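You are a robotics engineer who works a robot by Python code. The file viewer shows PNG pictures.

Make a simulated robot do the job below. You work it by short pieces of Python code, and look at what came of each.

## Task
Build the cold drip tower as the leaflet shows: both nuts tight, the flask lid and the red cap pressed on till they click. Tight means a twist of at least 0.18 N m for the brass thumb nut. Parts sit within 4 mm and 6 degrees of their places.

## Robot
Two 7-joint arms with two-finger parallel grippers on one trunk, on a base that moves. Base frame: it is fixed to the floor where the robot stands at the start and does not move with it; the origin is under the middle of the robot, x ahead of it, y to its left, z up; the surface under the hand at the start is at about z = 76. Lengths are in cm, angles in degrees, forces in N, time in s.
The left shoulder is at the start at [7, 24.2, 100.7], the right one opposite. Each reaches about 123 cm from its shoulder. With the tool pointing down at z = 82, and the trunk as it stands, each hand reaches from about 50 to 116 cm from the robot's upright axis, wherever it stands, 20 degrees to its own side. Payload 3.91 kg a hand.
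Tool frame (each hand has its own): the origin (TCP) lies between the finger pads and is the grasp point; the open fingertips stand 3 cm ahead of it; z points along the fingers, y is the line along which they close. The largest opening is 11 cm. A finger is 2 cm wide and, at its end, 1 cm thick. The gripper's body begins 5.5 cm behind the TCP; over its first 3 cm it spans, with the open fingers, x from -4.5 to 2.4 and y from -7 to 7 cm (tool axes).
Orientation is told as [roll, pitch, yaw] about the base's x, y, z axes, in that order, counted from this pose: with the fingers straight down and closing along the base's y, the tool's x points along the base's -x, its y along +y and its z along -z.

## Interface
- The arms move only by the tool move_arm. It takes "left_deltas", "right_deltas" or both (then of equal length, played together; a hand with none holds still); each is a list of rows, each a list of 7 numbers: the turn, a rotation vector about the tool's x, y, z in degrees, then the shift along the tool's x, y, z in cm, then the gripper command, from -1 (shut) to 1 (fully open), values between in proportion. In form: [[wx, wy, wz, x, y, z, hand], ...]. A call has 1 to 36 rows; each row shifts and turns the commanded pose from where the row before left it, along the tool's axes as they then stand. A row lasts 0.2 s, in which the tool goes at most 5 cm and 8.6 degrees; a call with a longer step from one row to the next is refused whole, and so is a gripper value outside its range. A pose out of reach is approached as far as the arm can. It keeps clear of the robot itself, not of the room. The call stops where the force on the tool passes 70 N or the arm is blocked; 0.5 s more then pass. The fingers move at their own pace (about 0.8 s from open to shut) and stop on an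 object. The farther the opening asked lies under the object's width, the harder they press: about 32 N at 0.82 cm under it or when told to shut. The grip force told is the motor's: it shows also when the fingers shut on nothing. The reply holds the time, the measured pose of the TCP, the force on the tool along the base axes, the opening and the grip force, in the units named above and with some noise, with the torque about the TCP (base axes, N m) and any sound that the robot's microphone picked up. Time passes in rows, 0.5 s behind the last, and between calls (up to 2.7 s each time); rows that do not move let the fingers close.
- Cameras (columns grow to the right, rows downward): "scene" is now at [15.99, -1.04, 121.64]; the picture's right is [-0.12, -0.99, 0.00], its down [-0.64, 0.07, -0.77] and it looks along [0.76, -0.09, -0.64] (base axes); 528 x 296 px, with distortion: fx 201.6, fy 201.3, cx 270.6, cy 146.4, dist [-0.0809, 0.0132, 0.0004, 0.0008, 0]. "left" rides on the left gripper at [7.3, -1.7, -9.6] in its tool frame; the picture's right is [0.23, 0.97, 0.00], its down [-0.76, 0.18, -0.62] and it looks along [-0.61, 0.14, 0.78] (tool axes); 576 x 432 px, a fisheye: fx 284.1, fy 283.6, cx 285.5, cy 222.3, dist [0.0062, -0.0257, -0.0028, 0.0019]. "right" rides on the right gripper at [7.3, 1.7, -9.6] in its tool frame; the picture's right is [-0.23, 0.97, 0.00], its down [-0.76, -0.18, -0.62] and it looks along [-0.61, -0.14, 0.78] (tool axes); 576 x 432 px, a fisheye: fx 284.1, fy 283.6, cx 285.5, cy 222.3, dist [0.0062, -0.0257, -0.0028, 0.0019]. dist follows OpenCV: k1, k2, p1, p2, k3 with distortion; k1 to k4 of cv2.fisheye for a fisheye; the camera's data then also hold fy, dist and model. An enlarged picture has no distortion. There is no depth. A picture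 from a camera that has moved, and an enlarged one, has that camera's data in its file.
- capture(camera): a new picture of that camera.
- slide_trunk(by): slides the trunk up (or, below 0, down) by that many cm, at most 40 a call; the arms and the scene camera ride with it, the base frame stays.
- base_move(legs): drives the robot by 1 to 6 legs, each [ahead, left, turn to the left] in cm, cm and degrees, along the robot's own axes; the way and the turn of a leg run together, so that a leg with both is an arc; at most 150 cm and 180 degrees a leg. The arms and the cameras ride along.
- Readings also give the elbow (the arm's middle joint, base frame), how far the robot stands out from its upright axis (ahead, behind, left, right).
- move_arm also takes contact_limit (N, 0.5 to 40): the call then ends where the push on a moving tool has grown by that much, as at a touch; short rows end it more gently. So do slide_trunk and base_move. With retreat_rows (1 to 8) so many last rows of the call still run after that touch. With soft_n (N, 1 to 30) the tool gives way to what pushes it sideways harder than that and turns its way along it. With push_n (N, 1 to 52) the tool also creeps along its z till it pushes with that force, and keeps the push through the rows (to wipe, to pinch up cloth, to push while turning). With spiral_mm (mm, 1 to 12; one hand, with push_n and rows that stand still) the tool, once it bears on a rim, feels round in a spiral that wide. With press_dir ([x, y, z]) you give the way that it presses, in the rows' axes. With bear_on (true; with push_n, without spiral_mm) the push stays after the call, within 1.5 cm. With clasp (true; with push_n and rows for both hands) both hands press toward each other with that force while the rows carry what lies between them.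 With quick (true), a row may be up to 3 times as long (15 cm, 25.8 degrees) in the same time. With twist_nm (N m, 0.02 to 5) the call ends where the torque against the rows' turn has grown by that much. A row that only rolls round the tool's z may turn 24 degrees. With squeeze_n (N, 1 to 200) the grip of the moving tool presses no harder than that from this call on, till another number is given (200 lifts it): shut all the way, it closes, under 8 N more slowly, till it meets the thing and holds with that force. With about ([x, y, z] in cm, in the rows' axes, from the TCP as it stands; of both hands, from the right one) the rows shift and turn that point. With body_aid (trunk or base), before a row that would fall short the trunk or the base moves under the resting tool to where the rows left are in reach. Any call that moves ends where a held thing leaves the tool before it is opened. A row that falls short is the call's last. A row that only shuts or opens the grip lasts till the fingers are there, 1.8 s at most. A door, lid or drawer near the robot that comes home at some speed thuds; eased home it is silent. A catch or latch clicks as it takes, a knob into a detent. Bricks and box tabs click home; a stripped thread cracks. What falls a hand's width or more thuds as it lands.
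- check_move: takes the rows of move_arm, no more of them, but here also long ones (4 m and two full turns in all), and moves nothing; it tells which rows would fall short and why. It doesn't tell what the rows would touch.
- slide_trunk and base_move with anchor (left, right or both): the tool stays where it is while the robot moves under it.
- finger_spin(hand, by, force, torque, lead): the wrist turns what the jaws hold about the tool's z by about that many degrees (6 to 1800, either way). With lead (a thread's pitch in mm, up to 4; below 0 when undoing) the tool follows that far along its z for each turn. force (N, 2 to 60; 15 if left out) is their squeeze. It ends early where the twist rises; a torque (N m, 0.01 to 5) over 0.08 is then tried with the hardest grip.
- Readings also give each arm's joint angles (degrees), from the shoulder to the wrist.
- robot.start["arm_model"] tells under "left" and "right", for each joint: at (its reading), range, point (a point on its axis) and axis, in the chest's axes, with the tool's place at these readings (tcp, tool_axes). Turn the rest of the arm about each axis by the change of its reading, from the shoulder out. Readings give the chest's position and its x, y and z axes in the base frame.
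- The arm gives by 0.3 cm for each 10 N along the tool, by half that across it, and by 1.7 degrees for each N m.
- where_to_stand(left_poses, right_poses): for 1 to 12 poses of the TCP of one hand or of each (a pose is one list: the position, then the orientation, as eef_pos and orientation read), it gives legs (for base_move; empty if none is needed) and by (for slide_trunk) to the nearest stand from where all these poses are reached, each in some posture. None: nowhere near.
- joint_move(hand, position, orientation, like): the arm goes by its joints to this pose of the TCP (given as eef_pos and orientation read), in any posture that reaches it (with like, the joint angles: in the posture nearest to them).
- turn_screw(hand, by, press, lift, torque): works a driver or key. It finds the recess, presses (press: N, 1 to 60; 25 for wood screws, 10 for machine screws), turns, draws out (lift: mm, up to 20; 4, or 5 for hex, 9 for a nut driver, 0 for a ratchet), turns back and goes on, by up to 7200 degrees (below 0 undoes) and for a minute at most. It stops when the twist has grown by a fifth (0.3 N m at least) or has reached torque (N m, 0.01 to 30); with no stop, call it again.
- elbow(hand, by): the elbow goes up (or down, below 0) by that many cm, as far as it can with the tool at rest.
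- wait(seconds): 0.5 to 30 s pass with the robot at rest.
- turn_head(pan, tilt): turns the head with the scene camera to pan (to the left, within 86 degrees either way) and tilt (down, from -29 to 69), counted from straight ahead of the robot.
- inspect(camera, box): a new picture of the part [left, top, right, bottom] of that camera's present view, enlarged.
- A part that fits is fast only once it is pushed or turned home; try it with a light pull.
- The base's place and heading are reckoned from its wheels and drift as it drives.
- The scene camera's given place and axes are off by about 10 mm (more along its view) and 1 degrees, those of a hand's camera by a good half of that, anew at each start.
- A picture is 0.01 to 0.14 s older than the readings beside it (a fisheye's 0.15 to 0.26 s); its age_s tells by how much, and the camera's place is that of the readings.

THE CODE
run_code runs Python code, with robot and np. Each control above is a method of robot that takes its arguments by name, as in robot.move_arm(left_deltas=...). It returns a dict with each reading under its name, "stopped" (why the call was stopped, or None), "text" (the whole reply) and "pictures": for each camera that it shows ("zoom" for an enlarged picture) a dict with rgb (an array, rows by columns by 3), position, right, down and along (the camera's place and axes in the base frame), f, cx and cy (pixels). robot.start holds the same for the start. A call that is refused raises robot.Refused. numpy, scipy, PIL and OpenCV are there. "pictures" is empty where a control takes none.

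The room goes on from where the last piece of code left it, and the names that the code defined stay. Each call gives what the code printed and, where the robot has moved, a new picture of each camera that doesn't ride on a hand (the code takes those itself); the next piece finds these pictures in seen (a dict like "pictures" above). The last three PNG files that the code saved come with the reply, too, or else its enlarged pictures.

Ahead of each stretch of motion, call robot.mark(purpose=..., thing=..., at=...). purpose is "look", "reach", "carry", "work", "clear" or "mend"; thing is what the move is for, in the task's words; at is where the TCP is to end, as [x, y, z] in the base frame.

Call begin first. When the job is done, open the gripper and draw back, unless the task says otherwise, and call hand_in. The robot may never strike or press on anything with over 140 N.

Request:
begin()

```text
The code runs in /workdir/runs/start0.
time: 0.0
left_eef_pos: [72.81, 6.18, 105.28]
left_orientation: [0.0, 0.0, 0.0]
left_contact_force: [0.3, 0.4, 0.3]
left_moment: [-0.01, -0.01, -0.01]
left_grip_width: 11.03
left_finger_force: 0.1
left_joint angles: [91.0, 29.8, -64.2, 102.0, 96.2, -115.4, 73.8]
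left_elbow: [55.65, 48.1, 103.02]
right_eef_pos: [72.02, -51.58, 102.65]
right_orientation: [0.0, 0.0, 0.0]
right_contact_force: [-0.9, -0.5, -0.6]
right_moment: [0.03, -0.01, 0.01]
right_grip_width: 11.01
right_finger_force: 0.0
right_joint angles: [88.3, -20.7, 63.7, 99.8, -92.3, -115.4, -79.1]
right_elbow: [58.97, -8.03, 100.76]
trunk travel left (down, up): [-45.2, 48.8]
robot x, y, heading: [-0.2, -0.09, 0.2]
stands out: [78.5, 27.0, 57.4, 58.7]
chest position: [1.01, 0.1, 100.7]
chest axes: [[0.9999, 0.0, -0.011], [0.0, 1.0, -0.0007], [0.011, 0.0007, 0.9999]]
head pan, tilt: [-6.7, 39.2]
at 0 s; pictures: scene
```

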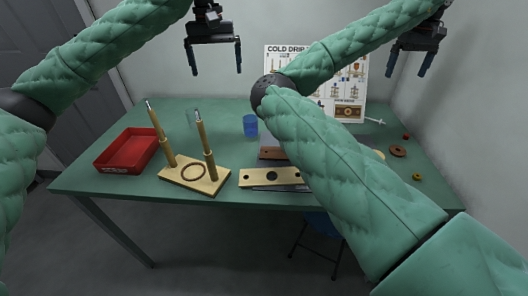

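```python
from PIL import Image
import cv2, json
print(robot.start.keys())
print(robot.start['arm_model'])
def save(p,name,scale=1):
    im=Image.fromarray(p['rgb'])
    if scale!=1: im=im.resize((int(im.width*scale),int(im.height*scale)),Image.LANCZOS)
    im.save(name)
P={}
for c in ['scene','left','right']:
    r=robot.capture(camera=c)
    p=r['pictures'][c]; P[c]=p
    print({k:v for k,v in p.items() if k!='rgb'})
    save(p,c+'.png',2)
```

```text
dict_keys(['stopped', 'text', 'time', 'left_eef_pos', 'left_orientation', 'left_contact_force', 'left_moment', 'left_grip_width', 'left_finger_force', 'left_joint angles', 'left_elbow', 'right_eef_pos', 'right_orientation', 'right_contact_force', 'right_moment', 'right_grip_width', 'right_finger_force', 'right_joint angles', 'right_elbow', 'trunk travel left (down, up)', 'robot x, y, heading', 'stands out', 'chest position', 'chest axes', 'head pan, tilt', 'pictures', 'arm_model'])
{'left': {'at': [90.97, 29.76, -64.15, 102.02, 96.17, -115.39, 73.77], 'range': [[-66.0, 170.0], [-23.0, 147.0], [-147.0, 147.0], [2.0, 144.0], [-164.0, 164.0], [-115.0, 115.0], [-172.0, 172.0]], 'point': [[5.89, 15.51, 0.15], [5.89, 24.18, 0.16], [19.97, 32.23, 0.56], [54.43, 48.12, 3.15], [61.82, 35.45, 10.5], [70.1, 5.99, 25.19], [70.22, 6.0, 19.69]], 'axis': [[0.0, -1.0, -0.0007], [-0.028, -0.0007, 0.9996], [-0.8678, -0.4963, -0.0246], [0.2415, -0.3778, -0.8938], [-0.244, 0.8679, -0.4328], [-0.9597, -0.2801, -0.0207], [-0.0212, -0.0014, 0.9998]], 'slides': [False, False, False, False, False, False, False], 'tcp': [70.5, 6.02, 6.2], 'tool_axes': [[-0.9998, -0.0007, -0.0212], [-0.0007, 1.0, 0.0014], [0.0212, 0.0014, -0.9998]]}, 'right': {'at': [88.26, -20.73, 63.72, 99.84, -92.25, -115.44, -79.12], 'range': [[-66.0, 170.0], [-23.0, 147.0], [-147.0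, 147.0], [2.0, 144.0], [-164.0, 164.0], [-115.0, 115.0], [-172.0, 172.0]], 'point': [[5.89, -15.66, 0.13], [5.89, -24.32, 0.12], [21.06, -18.58, -0.17], [57.67, -8.29, 0.78], [63.87, -21.7, 7.9], [69.35, -51.81, 22.58], [69.47, -51.81, 17.08]], 'axis': [[0.0, -1.0, -0.0007], [-0.0194, 0.0007, -0.9998], [0.9351, 0.354, -0.0179], [0.1393, -0.4135, -0.8998], [0.1612, -0.8871, 0.4326], [-0.9818, -0.189, -0.0215], [0.0218, 0.0007, -0.9998]], 'slides': [False, False, False, False, False, False, False], 'tcp': [69.76, -51.8, 3.59], 'tool_axes': [[-0.9998, -0.0002, -0.0218], [-0.0002, 1.0, 0.0007], [0.0218, 0.0007, -0.9998]]}}
{'position': array([ 15.99,  -1.04, 121.64]), 'right': array([-0.1166, -0.9932,  0.002 ]), 'down': array([-0.6365,  0.0732, -0.7678]), 'along': array([ 0.7624, -0.0908, -0.6407]), 'f': 201.6, 'cx': 270.6, 'cy': 146.4, 'fy': 201.3, 'dist': array([-0.0809,  0.0132,  0.0004,  0.0008,  0.    ]), 'model': 'radial', 'age_s': 0.022}
{'position': array([ 65.61,   4.38, 114.74]), 'right': array([-0.227 ,  0.9739, -0.0017]), 'down': array([0.7619, 0.1788, 0.6225]), 'along': array([ 0.6065,  0.1401, -0.7826]), 'f': 284.1, 'cx': 285.5, 'cy': 222.3, 'fy': 283.6, 'dist': array([ 0.0062, -0.0257, -0.0028,  0.0019]), 'model': 'fisheye', 'age_s': 0.217}
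{'position': array([ 64.72, -49.97, 112.22]), 'right': array([2.280e-01, 9.737e-01, 1.000e-04]), 'down': array([ 0.7608, -0.1783,  0.6241]), 'along': array([ 0.6077, -0.1423, -0.7813]), 'f': 284.1, 'cx': 285.5, 'cy': 222.3, 'fy': 283.6, 'dist': array([ 0.0062, -0.0257, -0.0028,  0.0019]), 'model': 'fisheye', 'age_s': 0.182}
at 0 s; pictures: scene.png, left.png, right.png
```

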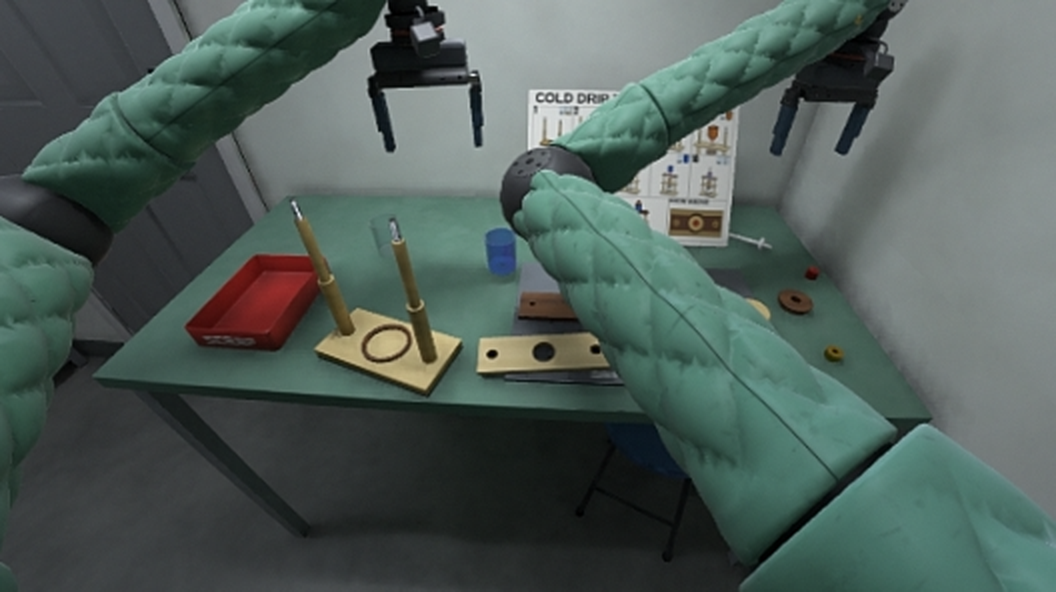

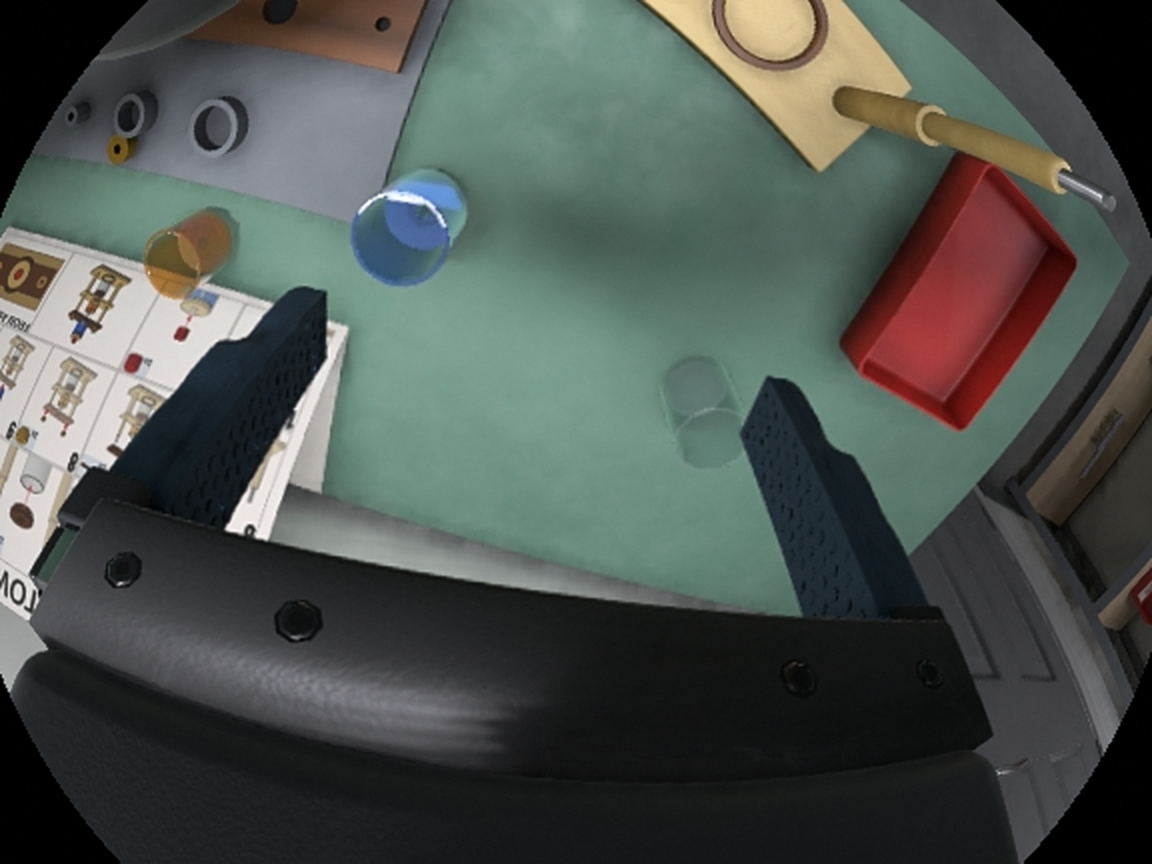

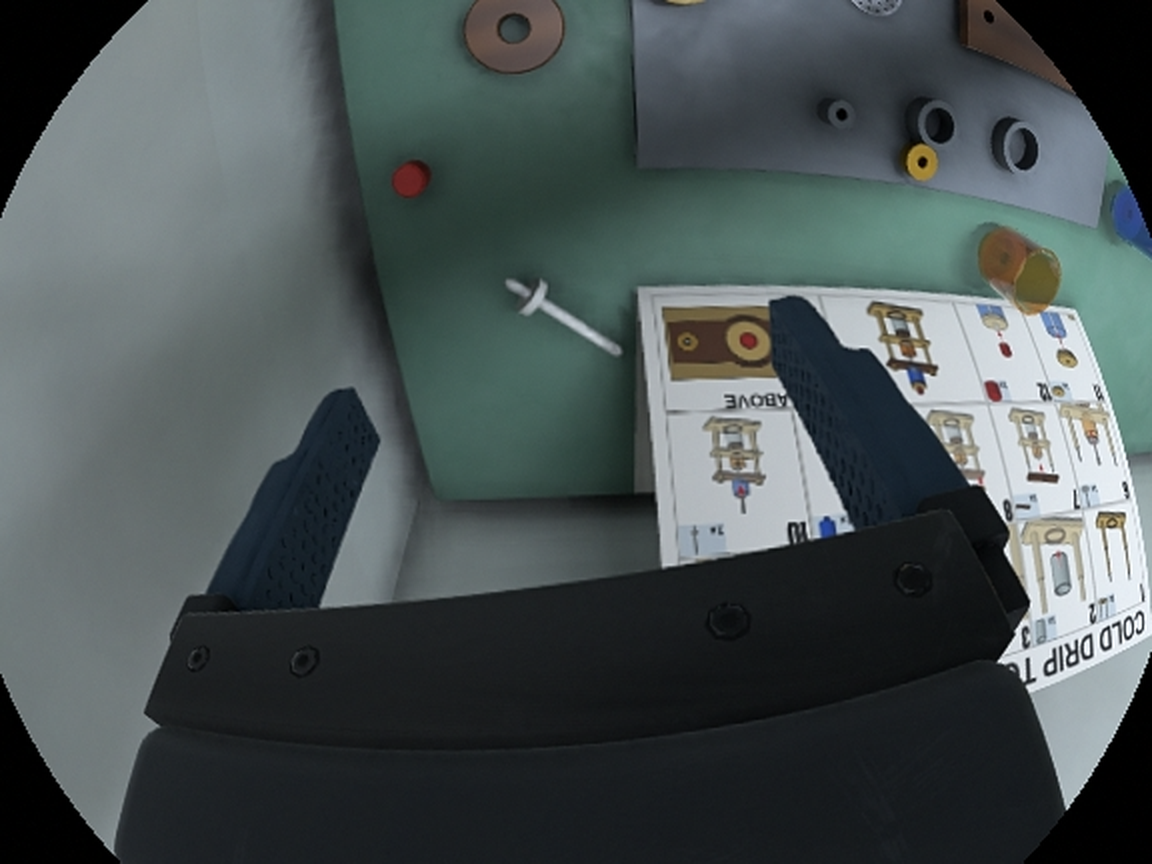

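```python
def zoom(cam,box,name=None,rot=False):
    r=robot.inspect(camera=cam,box=box)
    p=r['pictures']['zoom']
    if name:
        im=Image.fromarray(p['rgb'])
        if rot: im=im.rotate(180)
        im.save(name)
    return p
p=zoom('scene',[255,35,385,130],'z1.png'); print(p['rgb'].shape,{k:v for k,v in p.items() if k!='rgb'})
p=zoom('right',[310,130,576,350],'z2.png',True); print(p['rgb'].shape,{k:v for k,v in p.items() if k!='rgb'})
p=zoom('left',[0,100,190,320],'z3.png',True); print(p['rgb'].shape)
```

```text
(296, 528, 3) {'position': array([ 15.99,  -1.04, 121.64]), 'right': array([-0.1166, -0.9932,  0.002 ]), 'down': array([-0.6365,  0.0732, -0.7678]), 'along': array([ 0.7624, -0.0908, -0.6407]), 'f': 591.3, 'cx': 111.2, 'cy': 344.2, 'age_s': 0.022}
(576, 576, 3) {'position': array([ 64.72, -49.97, 112.22]), 'right': array([2.280e-01, 9.737e-01, 1.000e-04]), 'down': array([ 0.7608, -0.1783,  0.6241]), 'along': array([ 0.6077, -0.1423, -0.7813]), 'f': 209.2, 'cx': 127.1, 'cy': 127.1, 'age_s': 0.182}
(576, 576, 3)
at 0 s; pictures: z1.png, z2.png, z3.png
```

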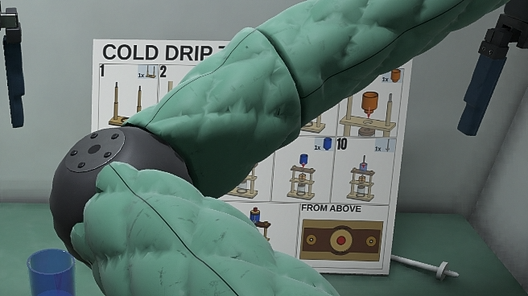

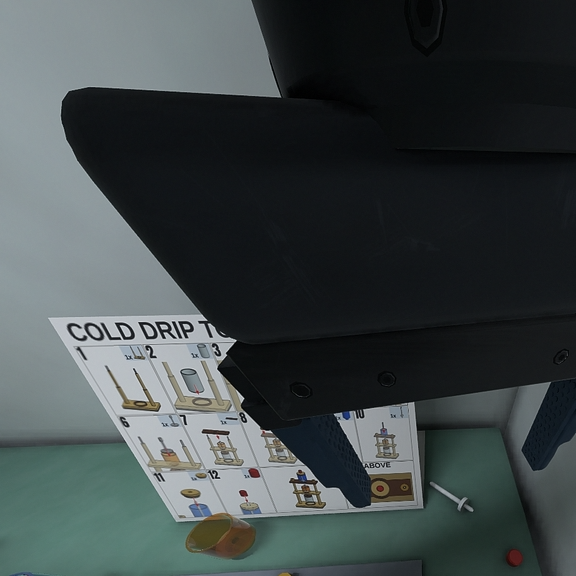

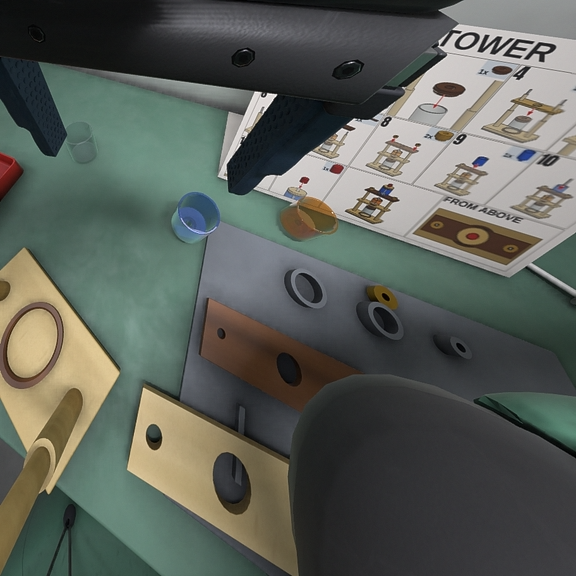

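```python
def tile(ims,cols,name):
    w=max(i.width for i in ims);h=max(i.height for i in ims)
    rows=(len(ims)+cols-1)//cols
    T=Image.new('RGB',(w*cols,h*rows))
    for k,i in enumerate(ims): T.paste(i,((k%cols)*w,(k//cols)*h))
    T.save(name)
def zim(cam,box,rot=None):
    p=zoom(cam,box)
    im=Image.fromarray(p['rgb'])
    if rot is None: rot=(cam!='scene')
    return im.rotate(180) if rot else im
ims=[zim('right',b) for b in [[500,245,576,325],[490,190,570,265],[470,145,550,205],[410,140,485,205]]]
tile(ims,2,'z1.png')
ims=[zim('left',b) for b in [[0,215,45,290],[0,160,70,235],[20,120,90,185],[55,135,125,200]]]
tile(ims,2,'z2.png')
ims=[zim('scene',b) for b in [[320,50,380,84],[320,77,380,108],[315,98,375,128],[255,45,315,79]]]
tile(ims,2,'z3.png')
```

```text
at 0 s; pictures: z1.png, z2.png, z3.png
```

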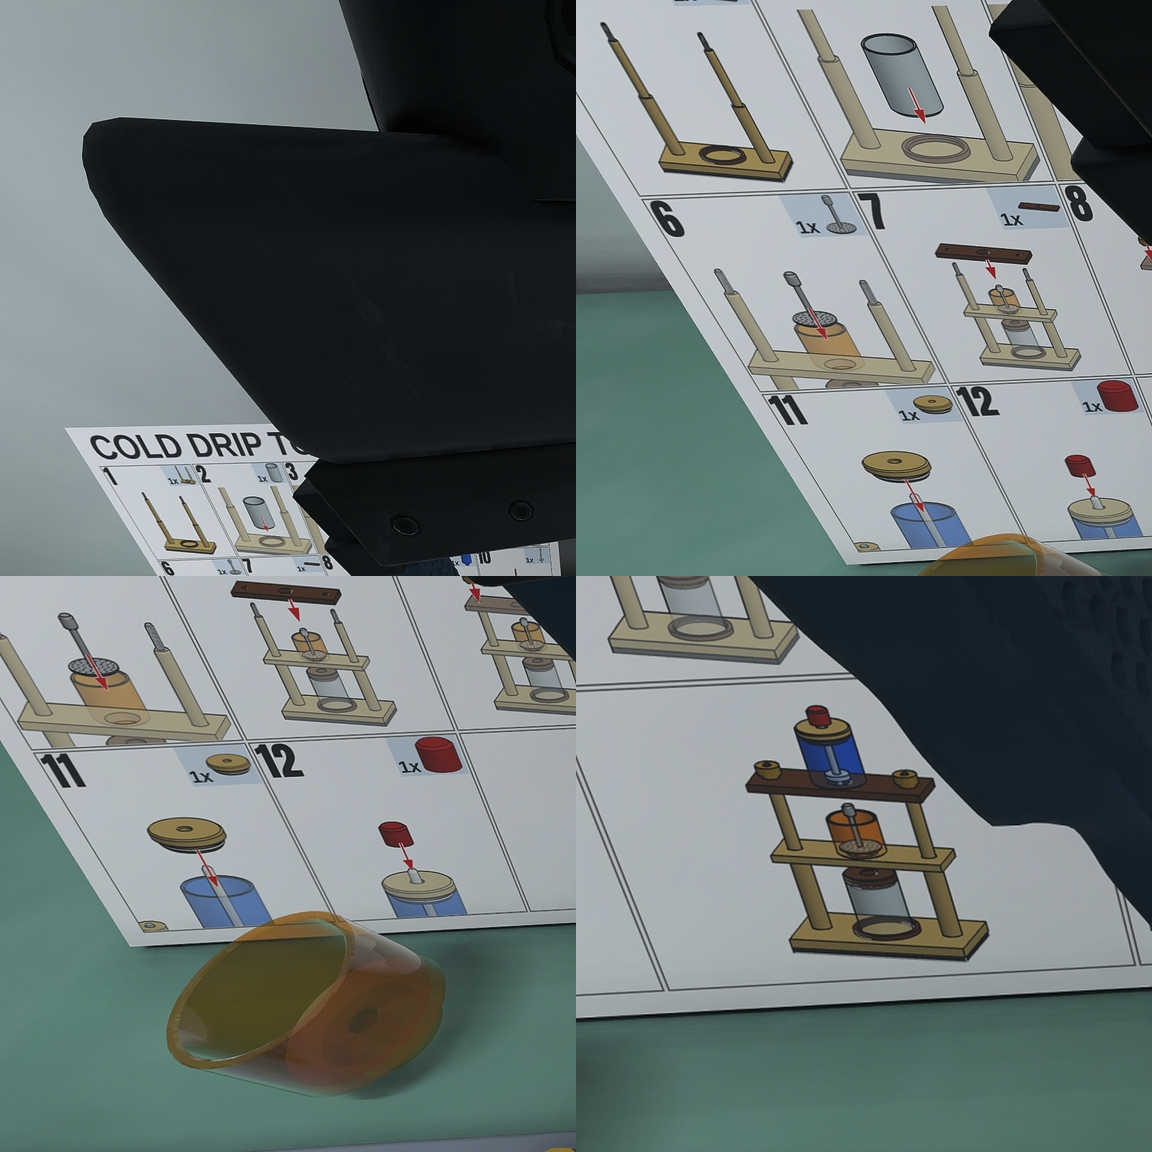

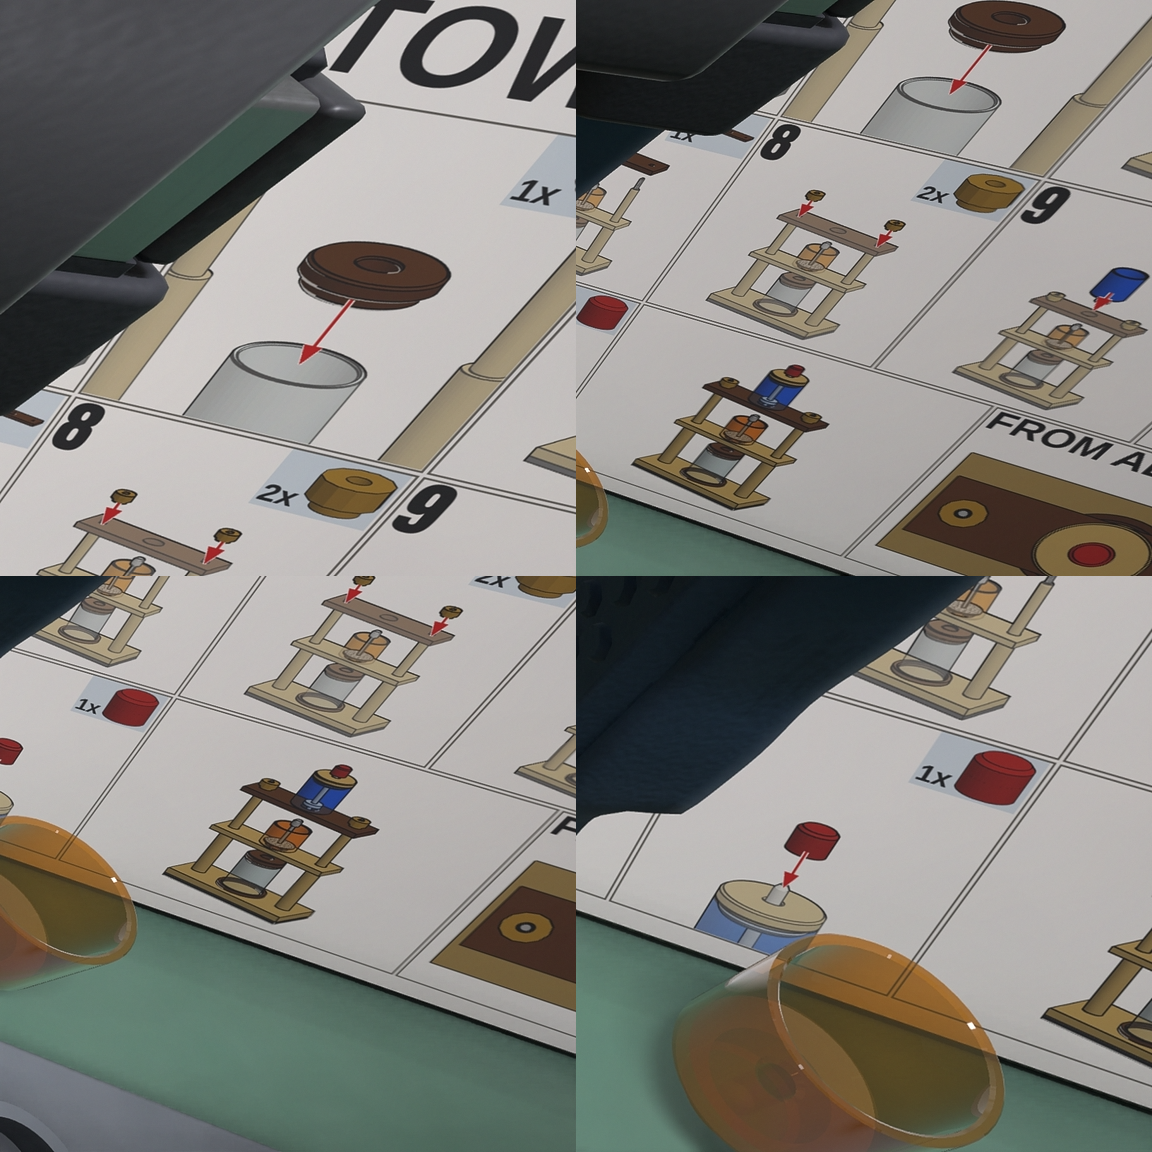

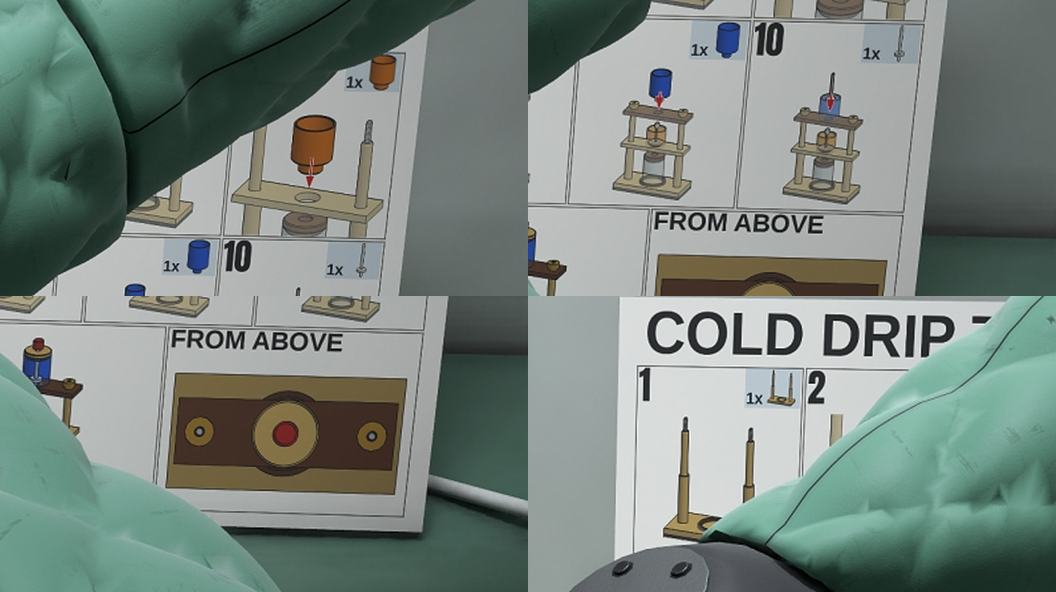

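```python
ims=[zim('left',b) for b in [[0,130,30,190],[170,75,245,150],[315,165,390,240],[20,30,130,90]]]
tile(ims,2,'z1.png')
ims=[zim('right',b) for b in [[240,120,320,195],[180,65,230,115],[225,0,295,50],[400,0,490,95]]]
tile(ims,2,'z2.png')
ims=[zim('scene',b) for b in [[135,90,245,200],[150,145,240,200],[230,135,330,200],[355,110,440,190],[85,120,165,180],[135,92,215,137]]]
tile(ims,2,'z3.png')
```

```text
at 0 s; pictures: z1.png, z2.png, z3.png
```

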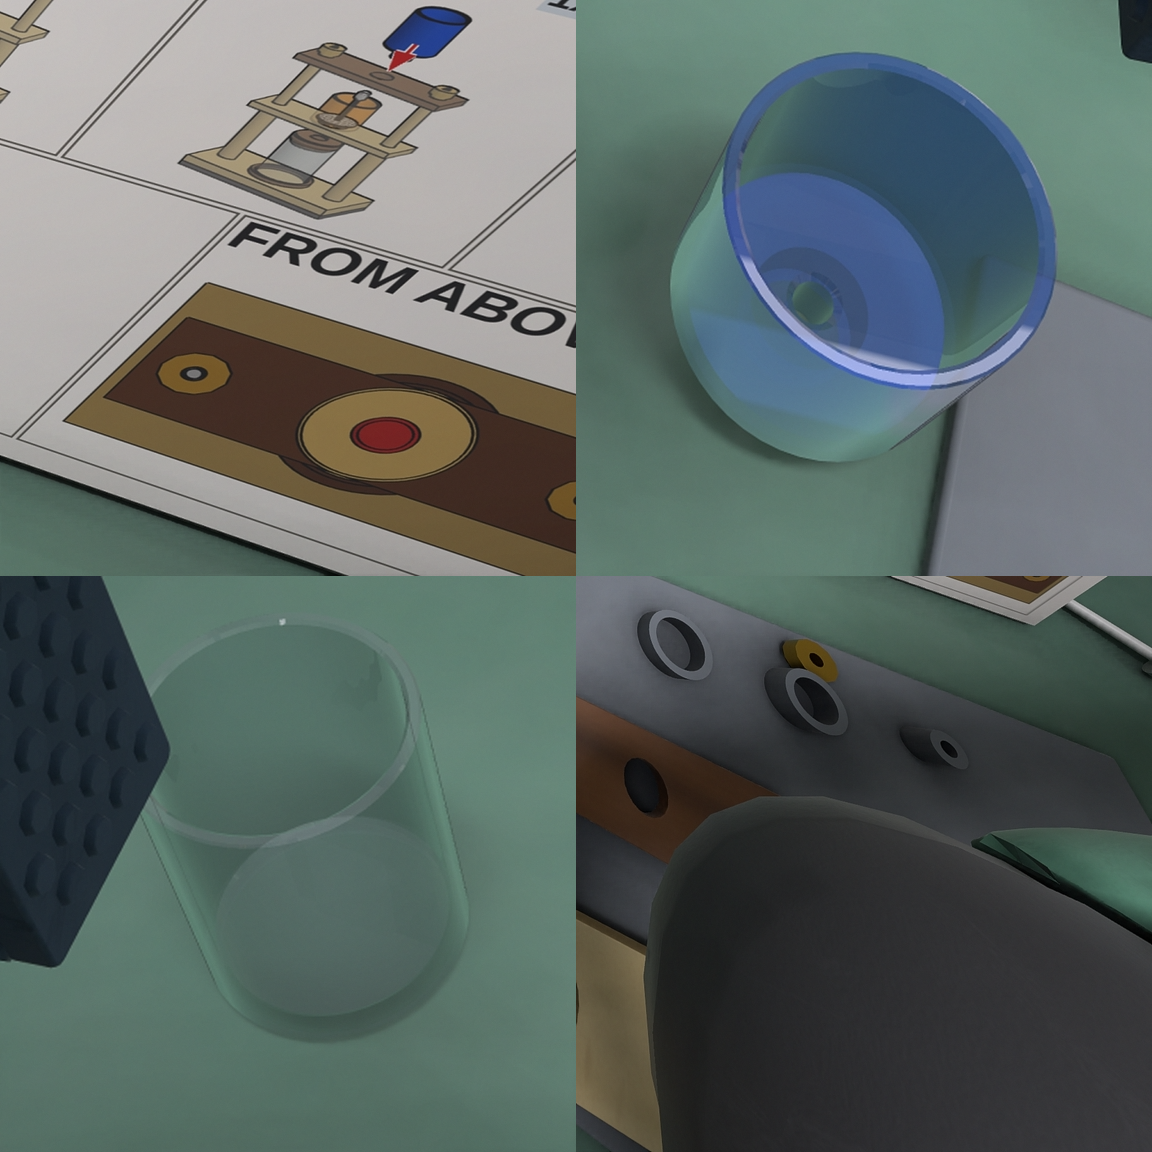

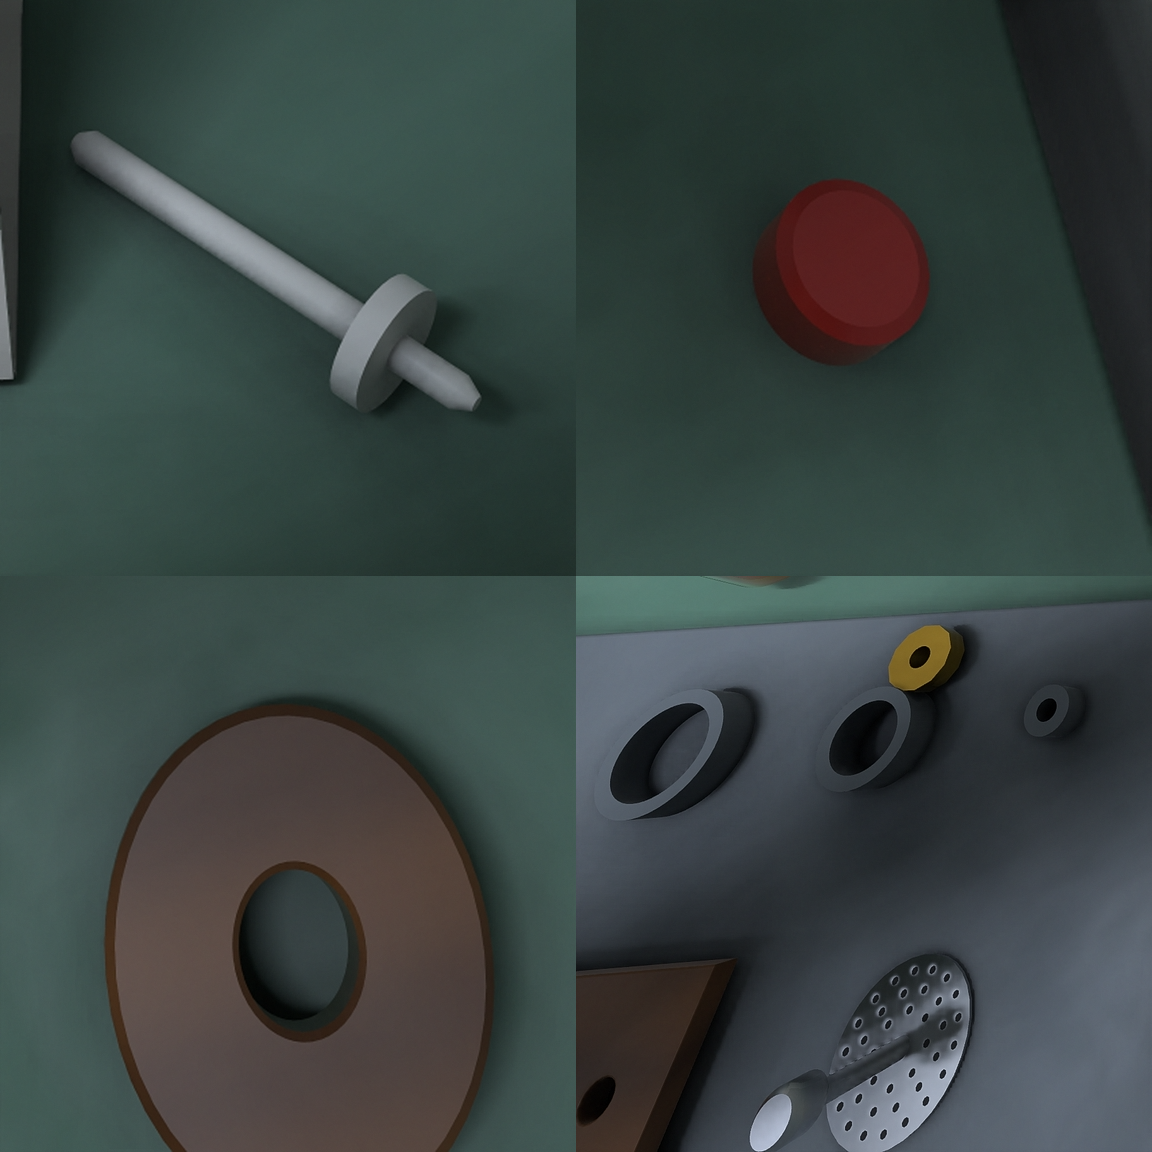

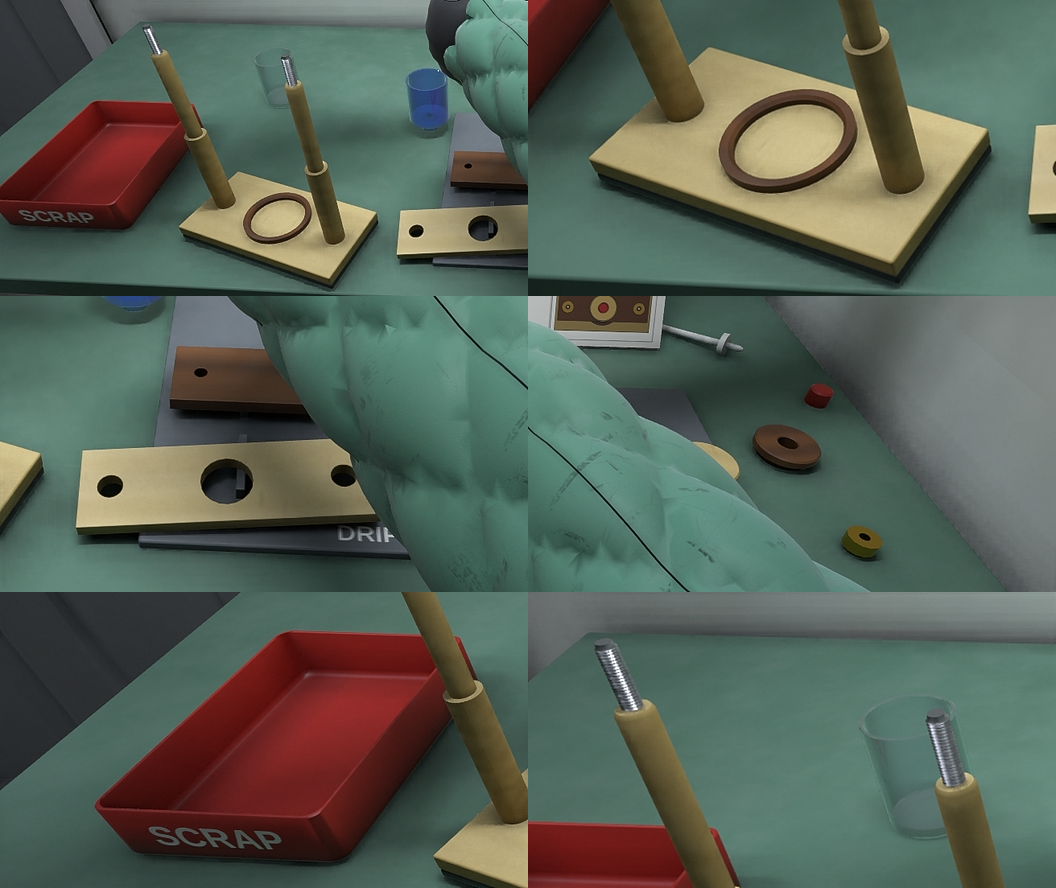

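```python
lib = r'''
import numpy as np, cv2
from PIL import Image, ImageDraw
from scipy.spatial.transform import Rotation as Rot, Slerp
from scipy.optimize import least_squares
R0=np.diag([-1.,1,-1])
def o2R(o): return Rot.from_euler('xyz',o,degrees=True).as_matrix()@R0
def R2o(R): return Rot.from_matrix(R@R0.T).as_euler('xyz',degrees=True)
def unit(v): v=np.array(v,float); return v/np.linalg.norm(v)
def camR(p):
    M=np.stack([p['right'],p['down'],p['along']],1)
    U,S,V=np.linalg.svd(M); return U@V
def ray(p,uv):
    uv=np.array(uv,float).reshape(-1,2)
    K=np.array([[p['f'],0,p['cx']],[0,p.get('fy',p['f']),p['cy']],[0,0,1]])
    m=p.get('model')
    x=(uv-[p['cx'],p['cy']])/[K[0,0],K[1,1]]
    if m=='fisheye':
        td=np.linalg.norm(x,axis=1); t=td.copy(); k=p['dist']
        for _ in range(20): t=td/(1+k[0]*t**2+k[1]*t**4+k[2]*t**6+k[3]*t**8)
        d=np.c_[x/np.maximum(td,1e-9)[:,None]*np.sin(t)[:,None],np.cos(t)]
    elif m=='radial':
        x=cv2.undistortPointsIter(uv.reshape(-1,1,2),K,np.array(p['dist']),None,None,(3,50,1e-9)).reshape(-1,2)
        d=np.c_[x,np.ones(len(x))]
    else: d=np.c_[x,np.ones(len(x))]
    d=d@camR(p).T
    return d/np.linalg.norm(d,axis=1)[:,None]
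def proj(p,X):
    X=np.array(X,float).reshape(-1,3)
    c=(X-p['position'])@camR(p); m=p.get('model')
    if m=='fisheye':
        r=np.linalg.norm(c[:,:2],axis=1); t=np.arctan2(r,c[:,2]); k=p['dist']
        td=t*(1+k[0]*t**2+k[1]*t**4+k[2]*t**6+k[3]*t**8)
        x=c[:,:2]/np.maximum(r,1e-9)[:,None]*td[:,None]
    else:
        x=c[:,:2]/c[:,2:]
        if m=='radial':
            k1,k2,p1,p2,k3=p['dist']; r2=(x**2).sum(1); a,b=x[:,0],x[:,1]
            s=1+k1*r2+k2*r2**2+k3*r2**3
            x=np.c_[a*s+2*p1*a*b+p2*(r2+2*a*a), b*s+p1*(r2+2*b*b)+2*p2*a*b]
    return x*[p['f'],p.get('fy',p['f'])]+[p['cx'],p['cy']]
def onz(p,uv,z):
    d=ray(p,uv); t=(z-p['position'][2])/d[:,2]
    X=p['position']+d*t[:,None]
    return X[0] if len(X)==1 else X
def tri(obs):
    A=np.zeros((3,3));b=np.zeros(3);L=[]
    for p,uv in obs:
        d=ray(p,uv)[0]; M=np.eye(3)-np.outer(d,d); A+=M; b+=M@p['position']; L.append((M,p['position']))
    X=np.linalg.solve(A,b)
    return X,[round(float(np.linalg.norm(M@(X-o))),3) for M,o in L]
'''
open('lib.py','w').write(lib); exec(lib)
np.set_printoptions(precision=2,suppress=True,linewidth=160)
AM=robot.start['arm_model']
def fk(hand,q,chest=None,axes=None,pts=False):
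    m=AM[hand]; R=np.eye(3); t=np.zeros(3); PT=[]
    for i in range(7):
        a=unit(m['axis'][i]); p=np.array(m['point'][i])
        PT.append(R@p+t)
        Ri=Rot.from_rotvec(a*np.radians(q[i]-m['at'][i])).as_matrix()
        t=t+R@(p-Ri@p); R=R@Ri
    pos=R@np.array(m['tcp'])+t; T=R@np.array(m['tool_axes']).T
    C=np.array(robot.start['chest axes'] if axes is None else axes).T
    c=np.array(robot.start['chest position'] if chest is None else chest)
    if pts: return C@pos+c, C@T, np.array(PT)@C.T+c
    return C@pos+c, C@T
for h in ['left','right']:
    p,R,pt=fk(h,robot.start[h+'_joint angles'],pts=True); print(p,R2o(R));print(pt)
S=P['scene'];L=P['left'];Rr=P['right']
for n,uv,z in [('ring',(193.5,171.5),78),('postL',(172,165),78),('postR',(214,178),78),('glass',(194,124),76),('blue',(251,133),76),('mid hole',(272,176),78.5),('brownlid',(397.5,150),77.2),('cap',(406,135.5),77.5),('nut',(417,176),77.5),('tableFL',(47,188),76),('tableFR',(465,209),76),('tableBL',(145,98),76),('tableBR',(386,103),76)]:
    print(n,onz(S,uv,z))
for n,uv,z in [('ring',(385,10),78),('postL',(424,52),78),('glass',(349,195),76),('blue',(213,105),76),('orange',(103,118),76),('nut2',(60,75),78)]:
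    print('L',n,onz(L,uv,z))
print(tri([(S,(146.5,100)),(L,(554,102))]))
for n,uv,z in [('brownlid',(257,14),77.2),('cap',(205,90),77.5),('rodtip',(253,141),77),('rodend',(310,177),76.4),('nut2',(461,81),78),('orange',(502,128),76),('leafletR',(319,144),76),('filter',(438,0),77)]:
    print('R',n,onz(Rr,uv,z))
```

```text
[ 71.59   6.17 106.11] [ 0.08 -0.55  0.12]
[[  6.9   15.61 100.77]
 [  6.9   24.28 100.78]
 [ 20.98  32.34 101.02]
 [ 55.45  48.25 103.24]
 [ 62.94  35.59 110.51]
 [ 71.41   6.14 125.11]
 [ 71.46   6.15 119.6 ]]
[ 70.8  -51.74 103.62] [-0.07 -0.61 -0.02]
[[  6.9  -15.56 100.78]
 [  6.9  -24.22 100.77]
 [ 22.07 -18.49 100.32]
 [ 58.69  -8.22 100.89]
 [ 64.97 -21.62 107.96]
 [ 70.6  -51.71 122.61]
 [ 70.66 -51.72 117.11]]
ring [58.96 16.9  78.  ]
postL [62.48 24.16 78.  ]
postR [55.73 10.53 78.  ]
glass [88.31 22.29 76.  ]
blue [79.16 -0.96 76.  ]
mid hole [54.21 -6.01 78.5 ]
brownlid [ 61.9  -50.97  77.2 ]
cap [ 69.1  -59.24  77.5 ]
nut [ 49.61 -49.57  77.5 ]
tableFL [58.42 62.87 76.  ]
tableFR [ 37.72 -57.12  76.  ]
tableBL [117.08  53.1   76.  ]
tableBR [ 97.28 -68.44  76.  ]
L ring [58.82 15.27 78.  ]
L postL [62.18 22.12 78.  ]
L glass [87.64 20.19 76.  ]
L blue [77.54 -3.3  76.  ]
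L orange [ 81.59 -21.76  76.  ]
L nut2 [ 73.64 -29.64  78.  ]
(array([ 61.77,  23.24, 100.33]), [0.132, 0.132])
R brownlid [ 61.72 -52.58  77.2 ]
R cap [ 69.14 -61.18  77.5 ]
R rodtip [ 77.68 -57.43  77.  ]
R rodend [ 85.21 -51.13  76.4 ]
R nut2 [ 73.37 -28.24  78.  ]
R orange [ 81.88 -18.15  76.  ]
R leafletR [ 80.54 -48.96  76.  ]
R filter [ 62.06 -29.95  77.  ]
at 0 s; pictures: none, as the robot has not moved
```

```python
Z={}
Z['a']=zoom('scene',[350,30,450,130]); Z['b']=zoom('right',[170,220,260,300])
Z['c']=zoom('scene',[160,0,270,80]); Z['d']=zoom('scene',[365,0,475,82])
Z['e']=zoom('scene',[420,150,528,296])
tile([Image.fromarray(Z[k]['rgb']) for k in 'acde'],2,'z1.png')
save(Z['b'],'z2.png')
r=robot.check_move(right_deltas=[[0,0,0,10,0,15,1]]); print(r)
r=robot.capture(camera='left'); print(r['text'])
for i in range(5):
    r=robot.capture(camera='left'); print(r.get('left_eef_pos'),r.get('left_orientation'),r['pictures']['left']['position'],r['pictures']['left']['along']*100, r.get('time'))
```

```text
{'stopped': None, 'text': "right hand would fall short: row 1 (row 1: the arm would meet the robot's body; short by 5.4 cm and 0.0 degrees; another posture of the arm reaches the last pose; with body_aid the robot looks for a place from which the rows are in reach)", 'right hand would fall short': "row 1 (row 1: the arm would meet the robot's body; short by 5.4 cm and 0.0 degrees; another posture of the arm reaches the last pose; with body_aid the robot looks for a place from which the rows are in reach)", 'pictures': {}}
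taken
None None [ 65.61   4.38 114.74] [ 60.65  14.01 -78.26] None
None None [ 65.61   4.38 114.74] [ 60.65  14.01 -78.26] None
None None [ 65.61   4.38 114.74] [ 60.65  14.01 -78.26] None
None None [ 65.61   4.38 114.74] [ 60.65  14.01 -78.26] None
None None [ 65.61   4.38 114.74] [ 60.65  14.01 -78.26] None
at 0 s; pictures: scene, z1.png, z2.png
```

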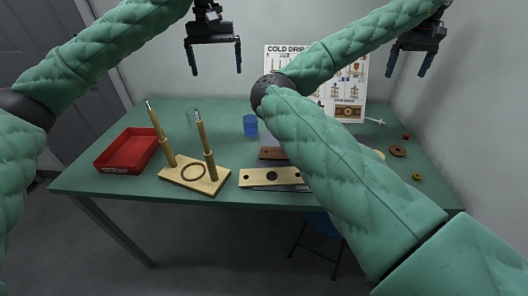

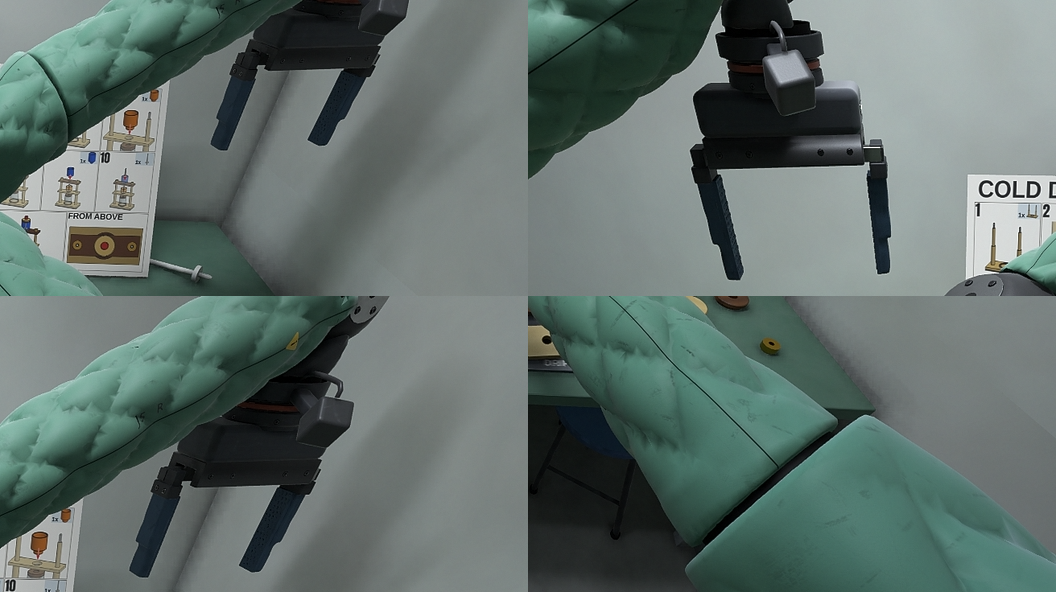

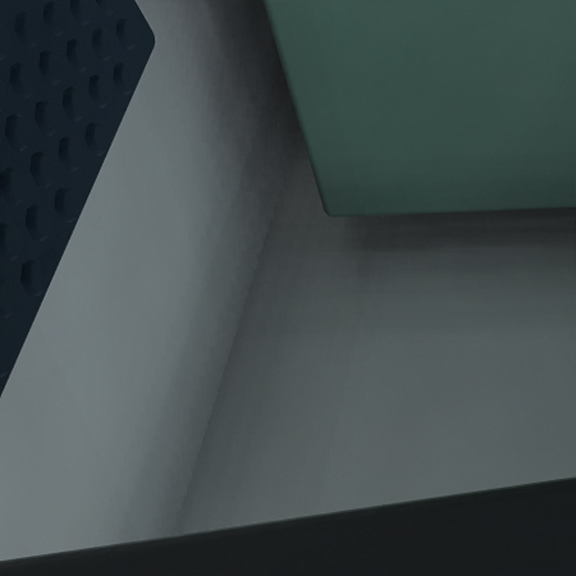

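```python
def az(p,uv): d=ray(p,uv); return np.degrees(np.arctan2(d[:,1],d[:,0]))
print(az(Z['a'],[(225,215),(285,78),(219,224)]),az(Z['b'],[(180,530),(280,200),(328,216)]))
print(onz(Z['b'],(328,216),76),onz(Z['b'],(264,0),76),onz(Z['a'],(219,224),76))
def isect(p1,a1,p2,a2):
    d1=np.array([np.cos(np.radians(a1)),np.sin(np.radians(a1))]);d2=np.array([np.cos(np.radians(a2)),np.sin(np.radians(a2))])
    t=np.linalg.solve(np.c_[d1,-d2],p2[:2]-p1[:2]); return p1[:2]+t[0]*d1
a=az(Z['a'],[(225,215),(285,78),(219,224)]);b=az(Z['b'],[(180,530),(280,200),(328,216)])
print(isect(S['position'],a[:2].mean(),Rr['position'],b[:2].mean()),isect(S['position'],a[2],Rr['position'],b[2]))
lib2=r'''
def ik(hand,pos,R,q0,chest=None,axes=None,w=0.002,fix=None):
    rg=np.array(AM[hand]['range']); q0=np.clip(np.array(q0,float),rg[:,0]+.01,rg[:,1]-.01)
    def f(q):
        p,T=fk(hand,q,chest,axes)
        e=np.r_[p-pos,np.degrees(Rot.from_matrix(T@R.T).as_rotvec())*0.5,w*(q-q0)]
        if fix: e=np.r_[e,[0.05*(q[k]-v) for k,v in fix.items()]]
        return e
    s=least_squares(f,q0,bounds=(rg[:,0],rg[:,1]))
    return s.x,np.linalg.norm(s.fun[:6]),fk(hand,s.x,chest,axes,True)[2]
'''
exec(lib2)
for dy,dz in [(0,35),(20,20),(20,30),(20,40)]:
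    ch=np.array(robot.start['chest position'])+[0,dy,dz]
    print('--',dy,dz)
    for n,pos in [('lid',(62,-52,79)),('nut',(50,-50,79)),('shelf',(54,-6,80)),('towerlow',(59,16,87)),('towertop',(59,16,112))]:
        for j3 in [-10,-50]:
            q,e,pt=ik('right',np.array(pos),o2R([0,0,0]),[40,10,j3,95,30,-100,20],ch,fix={2:j3})
            print(n,q.round(0),round(e,2),pt[3].round(0))
```

```text
[-40.47 -40.54 -40.3 ] [-34.45 -34.47 -32.14]
[ 96.45 -69.91  76.  ] [ 88.22 -68.51  76.  ] [ 95.95 -68.84  76.  ]
[108.18 -79.79] [ 99.36 -71.74]
-- 0 35
lid [  4.  45. -10. 100.  45. -94.  14.] 0.0 [ 13. -62.  97.]
lid [ 25.  66. -50. 100.  63. -73.  30.] 0.0 [ 19. -72. 114.]
nut [-12.  56. -10. 114.  50. -85.  25.] 0.0 [  4. -69. 105.]
nut [ 14.  75. -50. 114.  60. -66.  39.] 0.0 [ 13. -76. 120.]
shelf [  -4.  -15.  -10.  115.  -17. -112.    3.] 0.0 [  6. -10.  84.]
shelf [  19.   27.  -50.  115.   33. -104.   57.] 0.0 [ 25. -46.  90.]
towerlow [  23.   -0.  -48.  101.   19. -115.   54.] 0.52 [ 31. -21.  87.]
towerlow [  26.    1.  -50.  101.   22. -115.   57.] 0.0 [ 32. -22.  88.]
towertop [  61.    9.  -66.  110.   67. -115.   89.] 0.29 [ 55. -30. 111.]
towertop [  61.   10.  -66.  110.   67. -115.   89.] 0.09 [ 55. -30. 111.]
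-- 20 20
lid [  5.  70. -10.  94.  70. -87.   7.] 0.0 [ 12. -55. 102.]
lid [ 32.  82. -50.  94.  81. -73.  11.] 0.0 [ 15. -57. 113.]
nut [-28.  66.  20. 108.  67. -88.   9.] 0.23 [  0. -54. 101.]
nut [-28.  68.  19. 108.  68. -87.   9.] 0.54 [  1. -55. 102.]
shelf [  13.   40.  -25.  129.   47. -115.   46.] 0.14 [ 20. -37.  80.]
shelf [ 31.  56. -50. 129.  59. -98.  59.] 0.0 [ 26. -47.  94.]
towerlow [  43.   28.  -54.  121.   57. -115.   72.] 0.33 [ 42. -27.  86.]
towerlow [  44.   28.  -55.  121.   57. -115.   73.] 0.04 [ 42. -27.  87.]
towertop [  74.   31.  -60.  122.   90. -115.   88.] 0.3 [ 54. -29. 109.]
towertop [  75.   31.  -60.  122.   90. -115.   88.] 0.06 [ 54. -29. 110.]
-- 20 30
lid [  4.  61. -10.  88.  62. -84.   3.] 0.0 [ 12. -51. 105.]
lid [ 27.  76. -50.  88.  77. -68.  10.] 0.0 [ 16. -56. 118.]
nut [-23.  85. -10. 103.  76. -59.  16.] 0.0 [  8. -58. 124.]
nut [ 14.  89. -50. 103.  79. -55.  17.] 0.0 [ 10. -58. 127.]
shelf [   1.   23.  -14.  122.   26. -115.   26.] 0.04 [ 11. -25.  81.]
shelf [ 23.  52. -50. 122.  50. -92.  55.] 0.0 [ 23. -45.  99.]
towerlow [  28.   23.  -46.  117.   40. -115.   59.] 0.33 [ 33. -23.  87.]
towerlow [  31.   25.  -50.  116.   43. -113.   62.] 0.0 [ 35. -24.  89.]
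towertop [  62.   31.  -59.  124.   78. -115.   84.] 0.31 [ 50. -29. 110.]
towertop [  63.   31.  -60.  123.   78. -115.   84.] 0.06 [ 51. -29. 111.]
-- 20 40
lid [  5.  53. -10.  80.  54. -81.  -2.] 0.0 [ 13. -47. 108.]
lid [ 23.  69. -50.  80.  74. -63.   7.] 0.0 [ 18. -54. 121.]
nut [-15.  67. -10.  95.  64. -67.   9.] 0.0 [  5. -54. 119.]
nut [ 11.  80. -50.  95.  74. -53.  15.] 0.0 [ 11. -57. 129.]
shelf [  -4.   16.  -10.  114.   16. -106.   16.] 0.0 [  7. -19.  89.]
shelf [ 17.  48. -50. 114.  43. -86.  50.] 0.0 [ 20. -43. 105.]
towerlow [   2.  -16.  -10.  110.  -17. -114.    4.] 0.0 [12. 12. 89.]
towerlow [  24.   24.  -50.  110.   35. -106.   56.] 0.0 [ 30. -23.  95.]
towertop [  50.   29.  -57.  122.   64. -115.   77.] 0.33 [ 45. -28. 111.]
towertop [  50.   29.  -57.  122.   65. -115.   77.] 0.05 [ 46. -28. 111.]
at 0 s; pictures: none, as the robot has not moved
```

```python
lib3=r'''
import pickle
DB=[]   # all zoom pictures
CUR={}
STOP=[0]
def refresh(cams=('scene','left','right')):
    STOP[0]+=1
    for c in cams:
        p=robot.capture(camera=c)['pictures'][c]; p['cam']=c; p['stop']=STOP[0]; p['tag']='full'; p['id']=len(DB); DB.append(p); CUR[c]=p
    return STOP[0]
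def look(cam,X,rad,tag=''):
    p=CUR[cam]; X=np.array(X,float)
    d=unit(X-p['position']); a=unit(np.cross(d,p['down'])); b=np.cross(d,a)
    if d@p['along']<0.35: return None
    t=np.linspace(0,2*np.pi,16)
    uv=proj(p,X+rad*(np.outer(np.cos(t),a)+np.outer(np.sin(t),b)))
    H,W=p['rgb'].shape[:2]
    l,tp=np.floor(uv.min(0)); r,bt=np.ceil(uv.max(0))
    box=[int(max(l,0)),int(max(tp,0)),int(min(r,W)),int(min(bt,H))]
    if box[2]-box[0]<4 or box[3]-box[1]<4: return None
    try: z=robot.inspect(camera=cam,box=box)['pictures']['zoom']
    except robot.Refused as e:
        print('refused',box,e); return None
    z['cam']=cam; z['stop']=p['stop']; z['tag']=tag; z['id']=len(DB); DB.append(z)
    return z
def pim(p,label=True):
    im=Image.fromarray(p['rgb'])
    if label: ImageDraw.Draw(im).text((3,3),'%d %s %s'%(p['id'],p['cam'],p['tag']),fill=(255,255,0))
    return im
def show(ps,name='z1.png',cols=2):
    ims=[p if isinstance(p,Image.Image) else pim(p) for p in ps if p is not None]
    tile(ims,min(cols,len(ims)),name)
'''
exec(lib3)
refresh()
A=[look('scene',X,r,t) for t,X,r in [('ring',(59,16.9,78.3),5),('studL',(62,24,99),3),('studR',(55.5,10.4,99),3),('shL',(62.3,24,88.5),3),('shR',(55.6,10.4,88.5),3),('glass',(88.3,22.3,79.5),6),('blue',(79.2,-1,80),6),('mid',(54.2,-6,78.5),7),('blid',(62,-51,77),4),('cap',(69.1,-59.2,77.3),3),('nut1',(49.6,-49.6,77.3),3),('rod',(81,-53,77),6),('base',(59,16.9,78.3),10)]]
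show(A[:6],'z1.png');show(A[6:12],'z2.png')
print([a['f'] for a in A])
B=[look('left',X,r,t) for t,X,r in [('ring',(58.8,15.3,78.3),5),('studL',(61.8,23.2,99),2.5),('shL',(62,22.6,88.5),3),('glass',(87.6,20.5,79.5),5),('blue',(77.5,-3,80),5),('orange',(81.6,-21,79),5),('rings',(71,-25,77),6)]]
C=[look('right',X,r,t) for t,X,r in [('blid',(61.7,-52.6,77.2),4),('cap',(69.1,-61.2,77.3),3),('rod',(81.5,-54.3,77),6),('rings',(71,-27,77),7),('orange',(81.9,-19,79),5),('filter',(62,-30,78),4),('leaf',(82,-43,80),7)]]
show(B+C,'z3.png',4)
print([a['f'] for a in B+C])
```

```text
[1663.7, 2149.7, 2071.4, 2502.2, 2360.5, 1867.3, 1797.5, 1182.5, 2387.6, 2719.8, 2661.9, 1979.6, 847.6]
[1194.9, 341.9, 1076.3, 2148.8, 1605.2, 1240.9, 363.5, 1749.7, 2148.8, 1775.1, 585.7, 1008.1, 1067.8, 1275.8]
at 0 s; pictures: z1.png, z2.png
```

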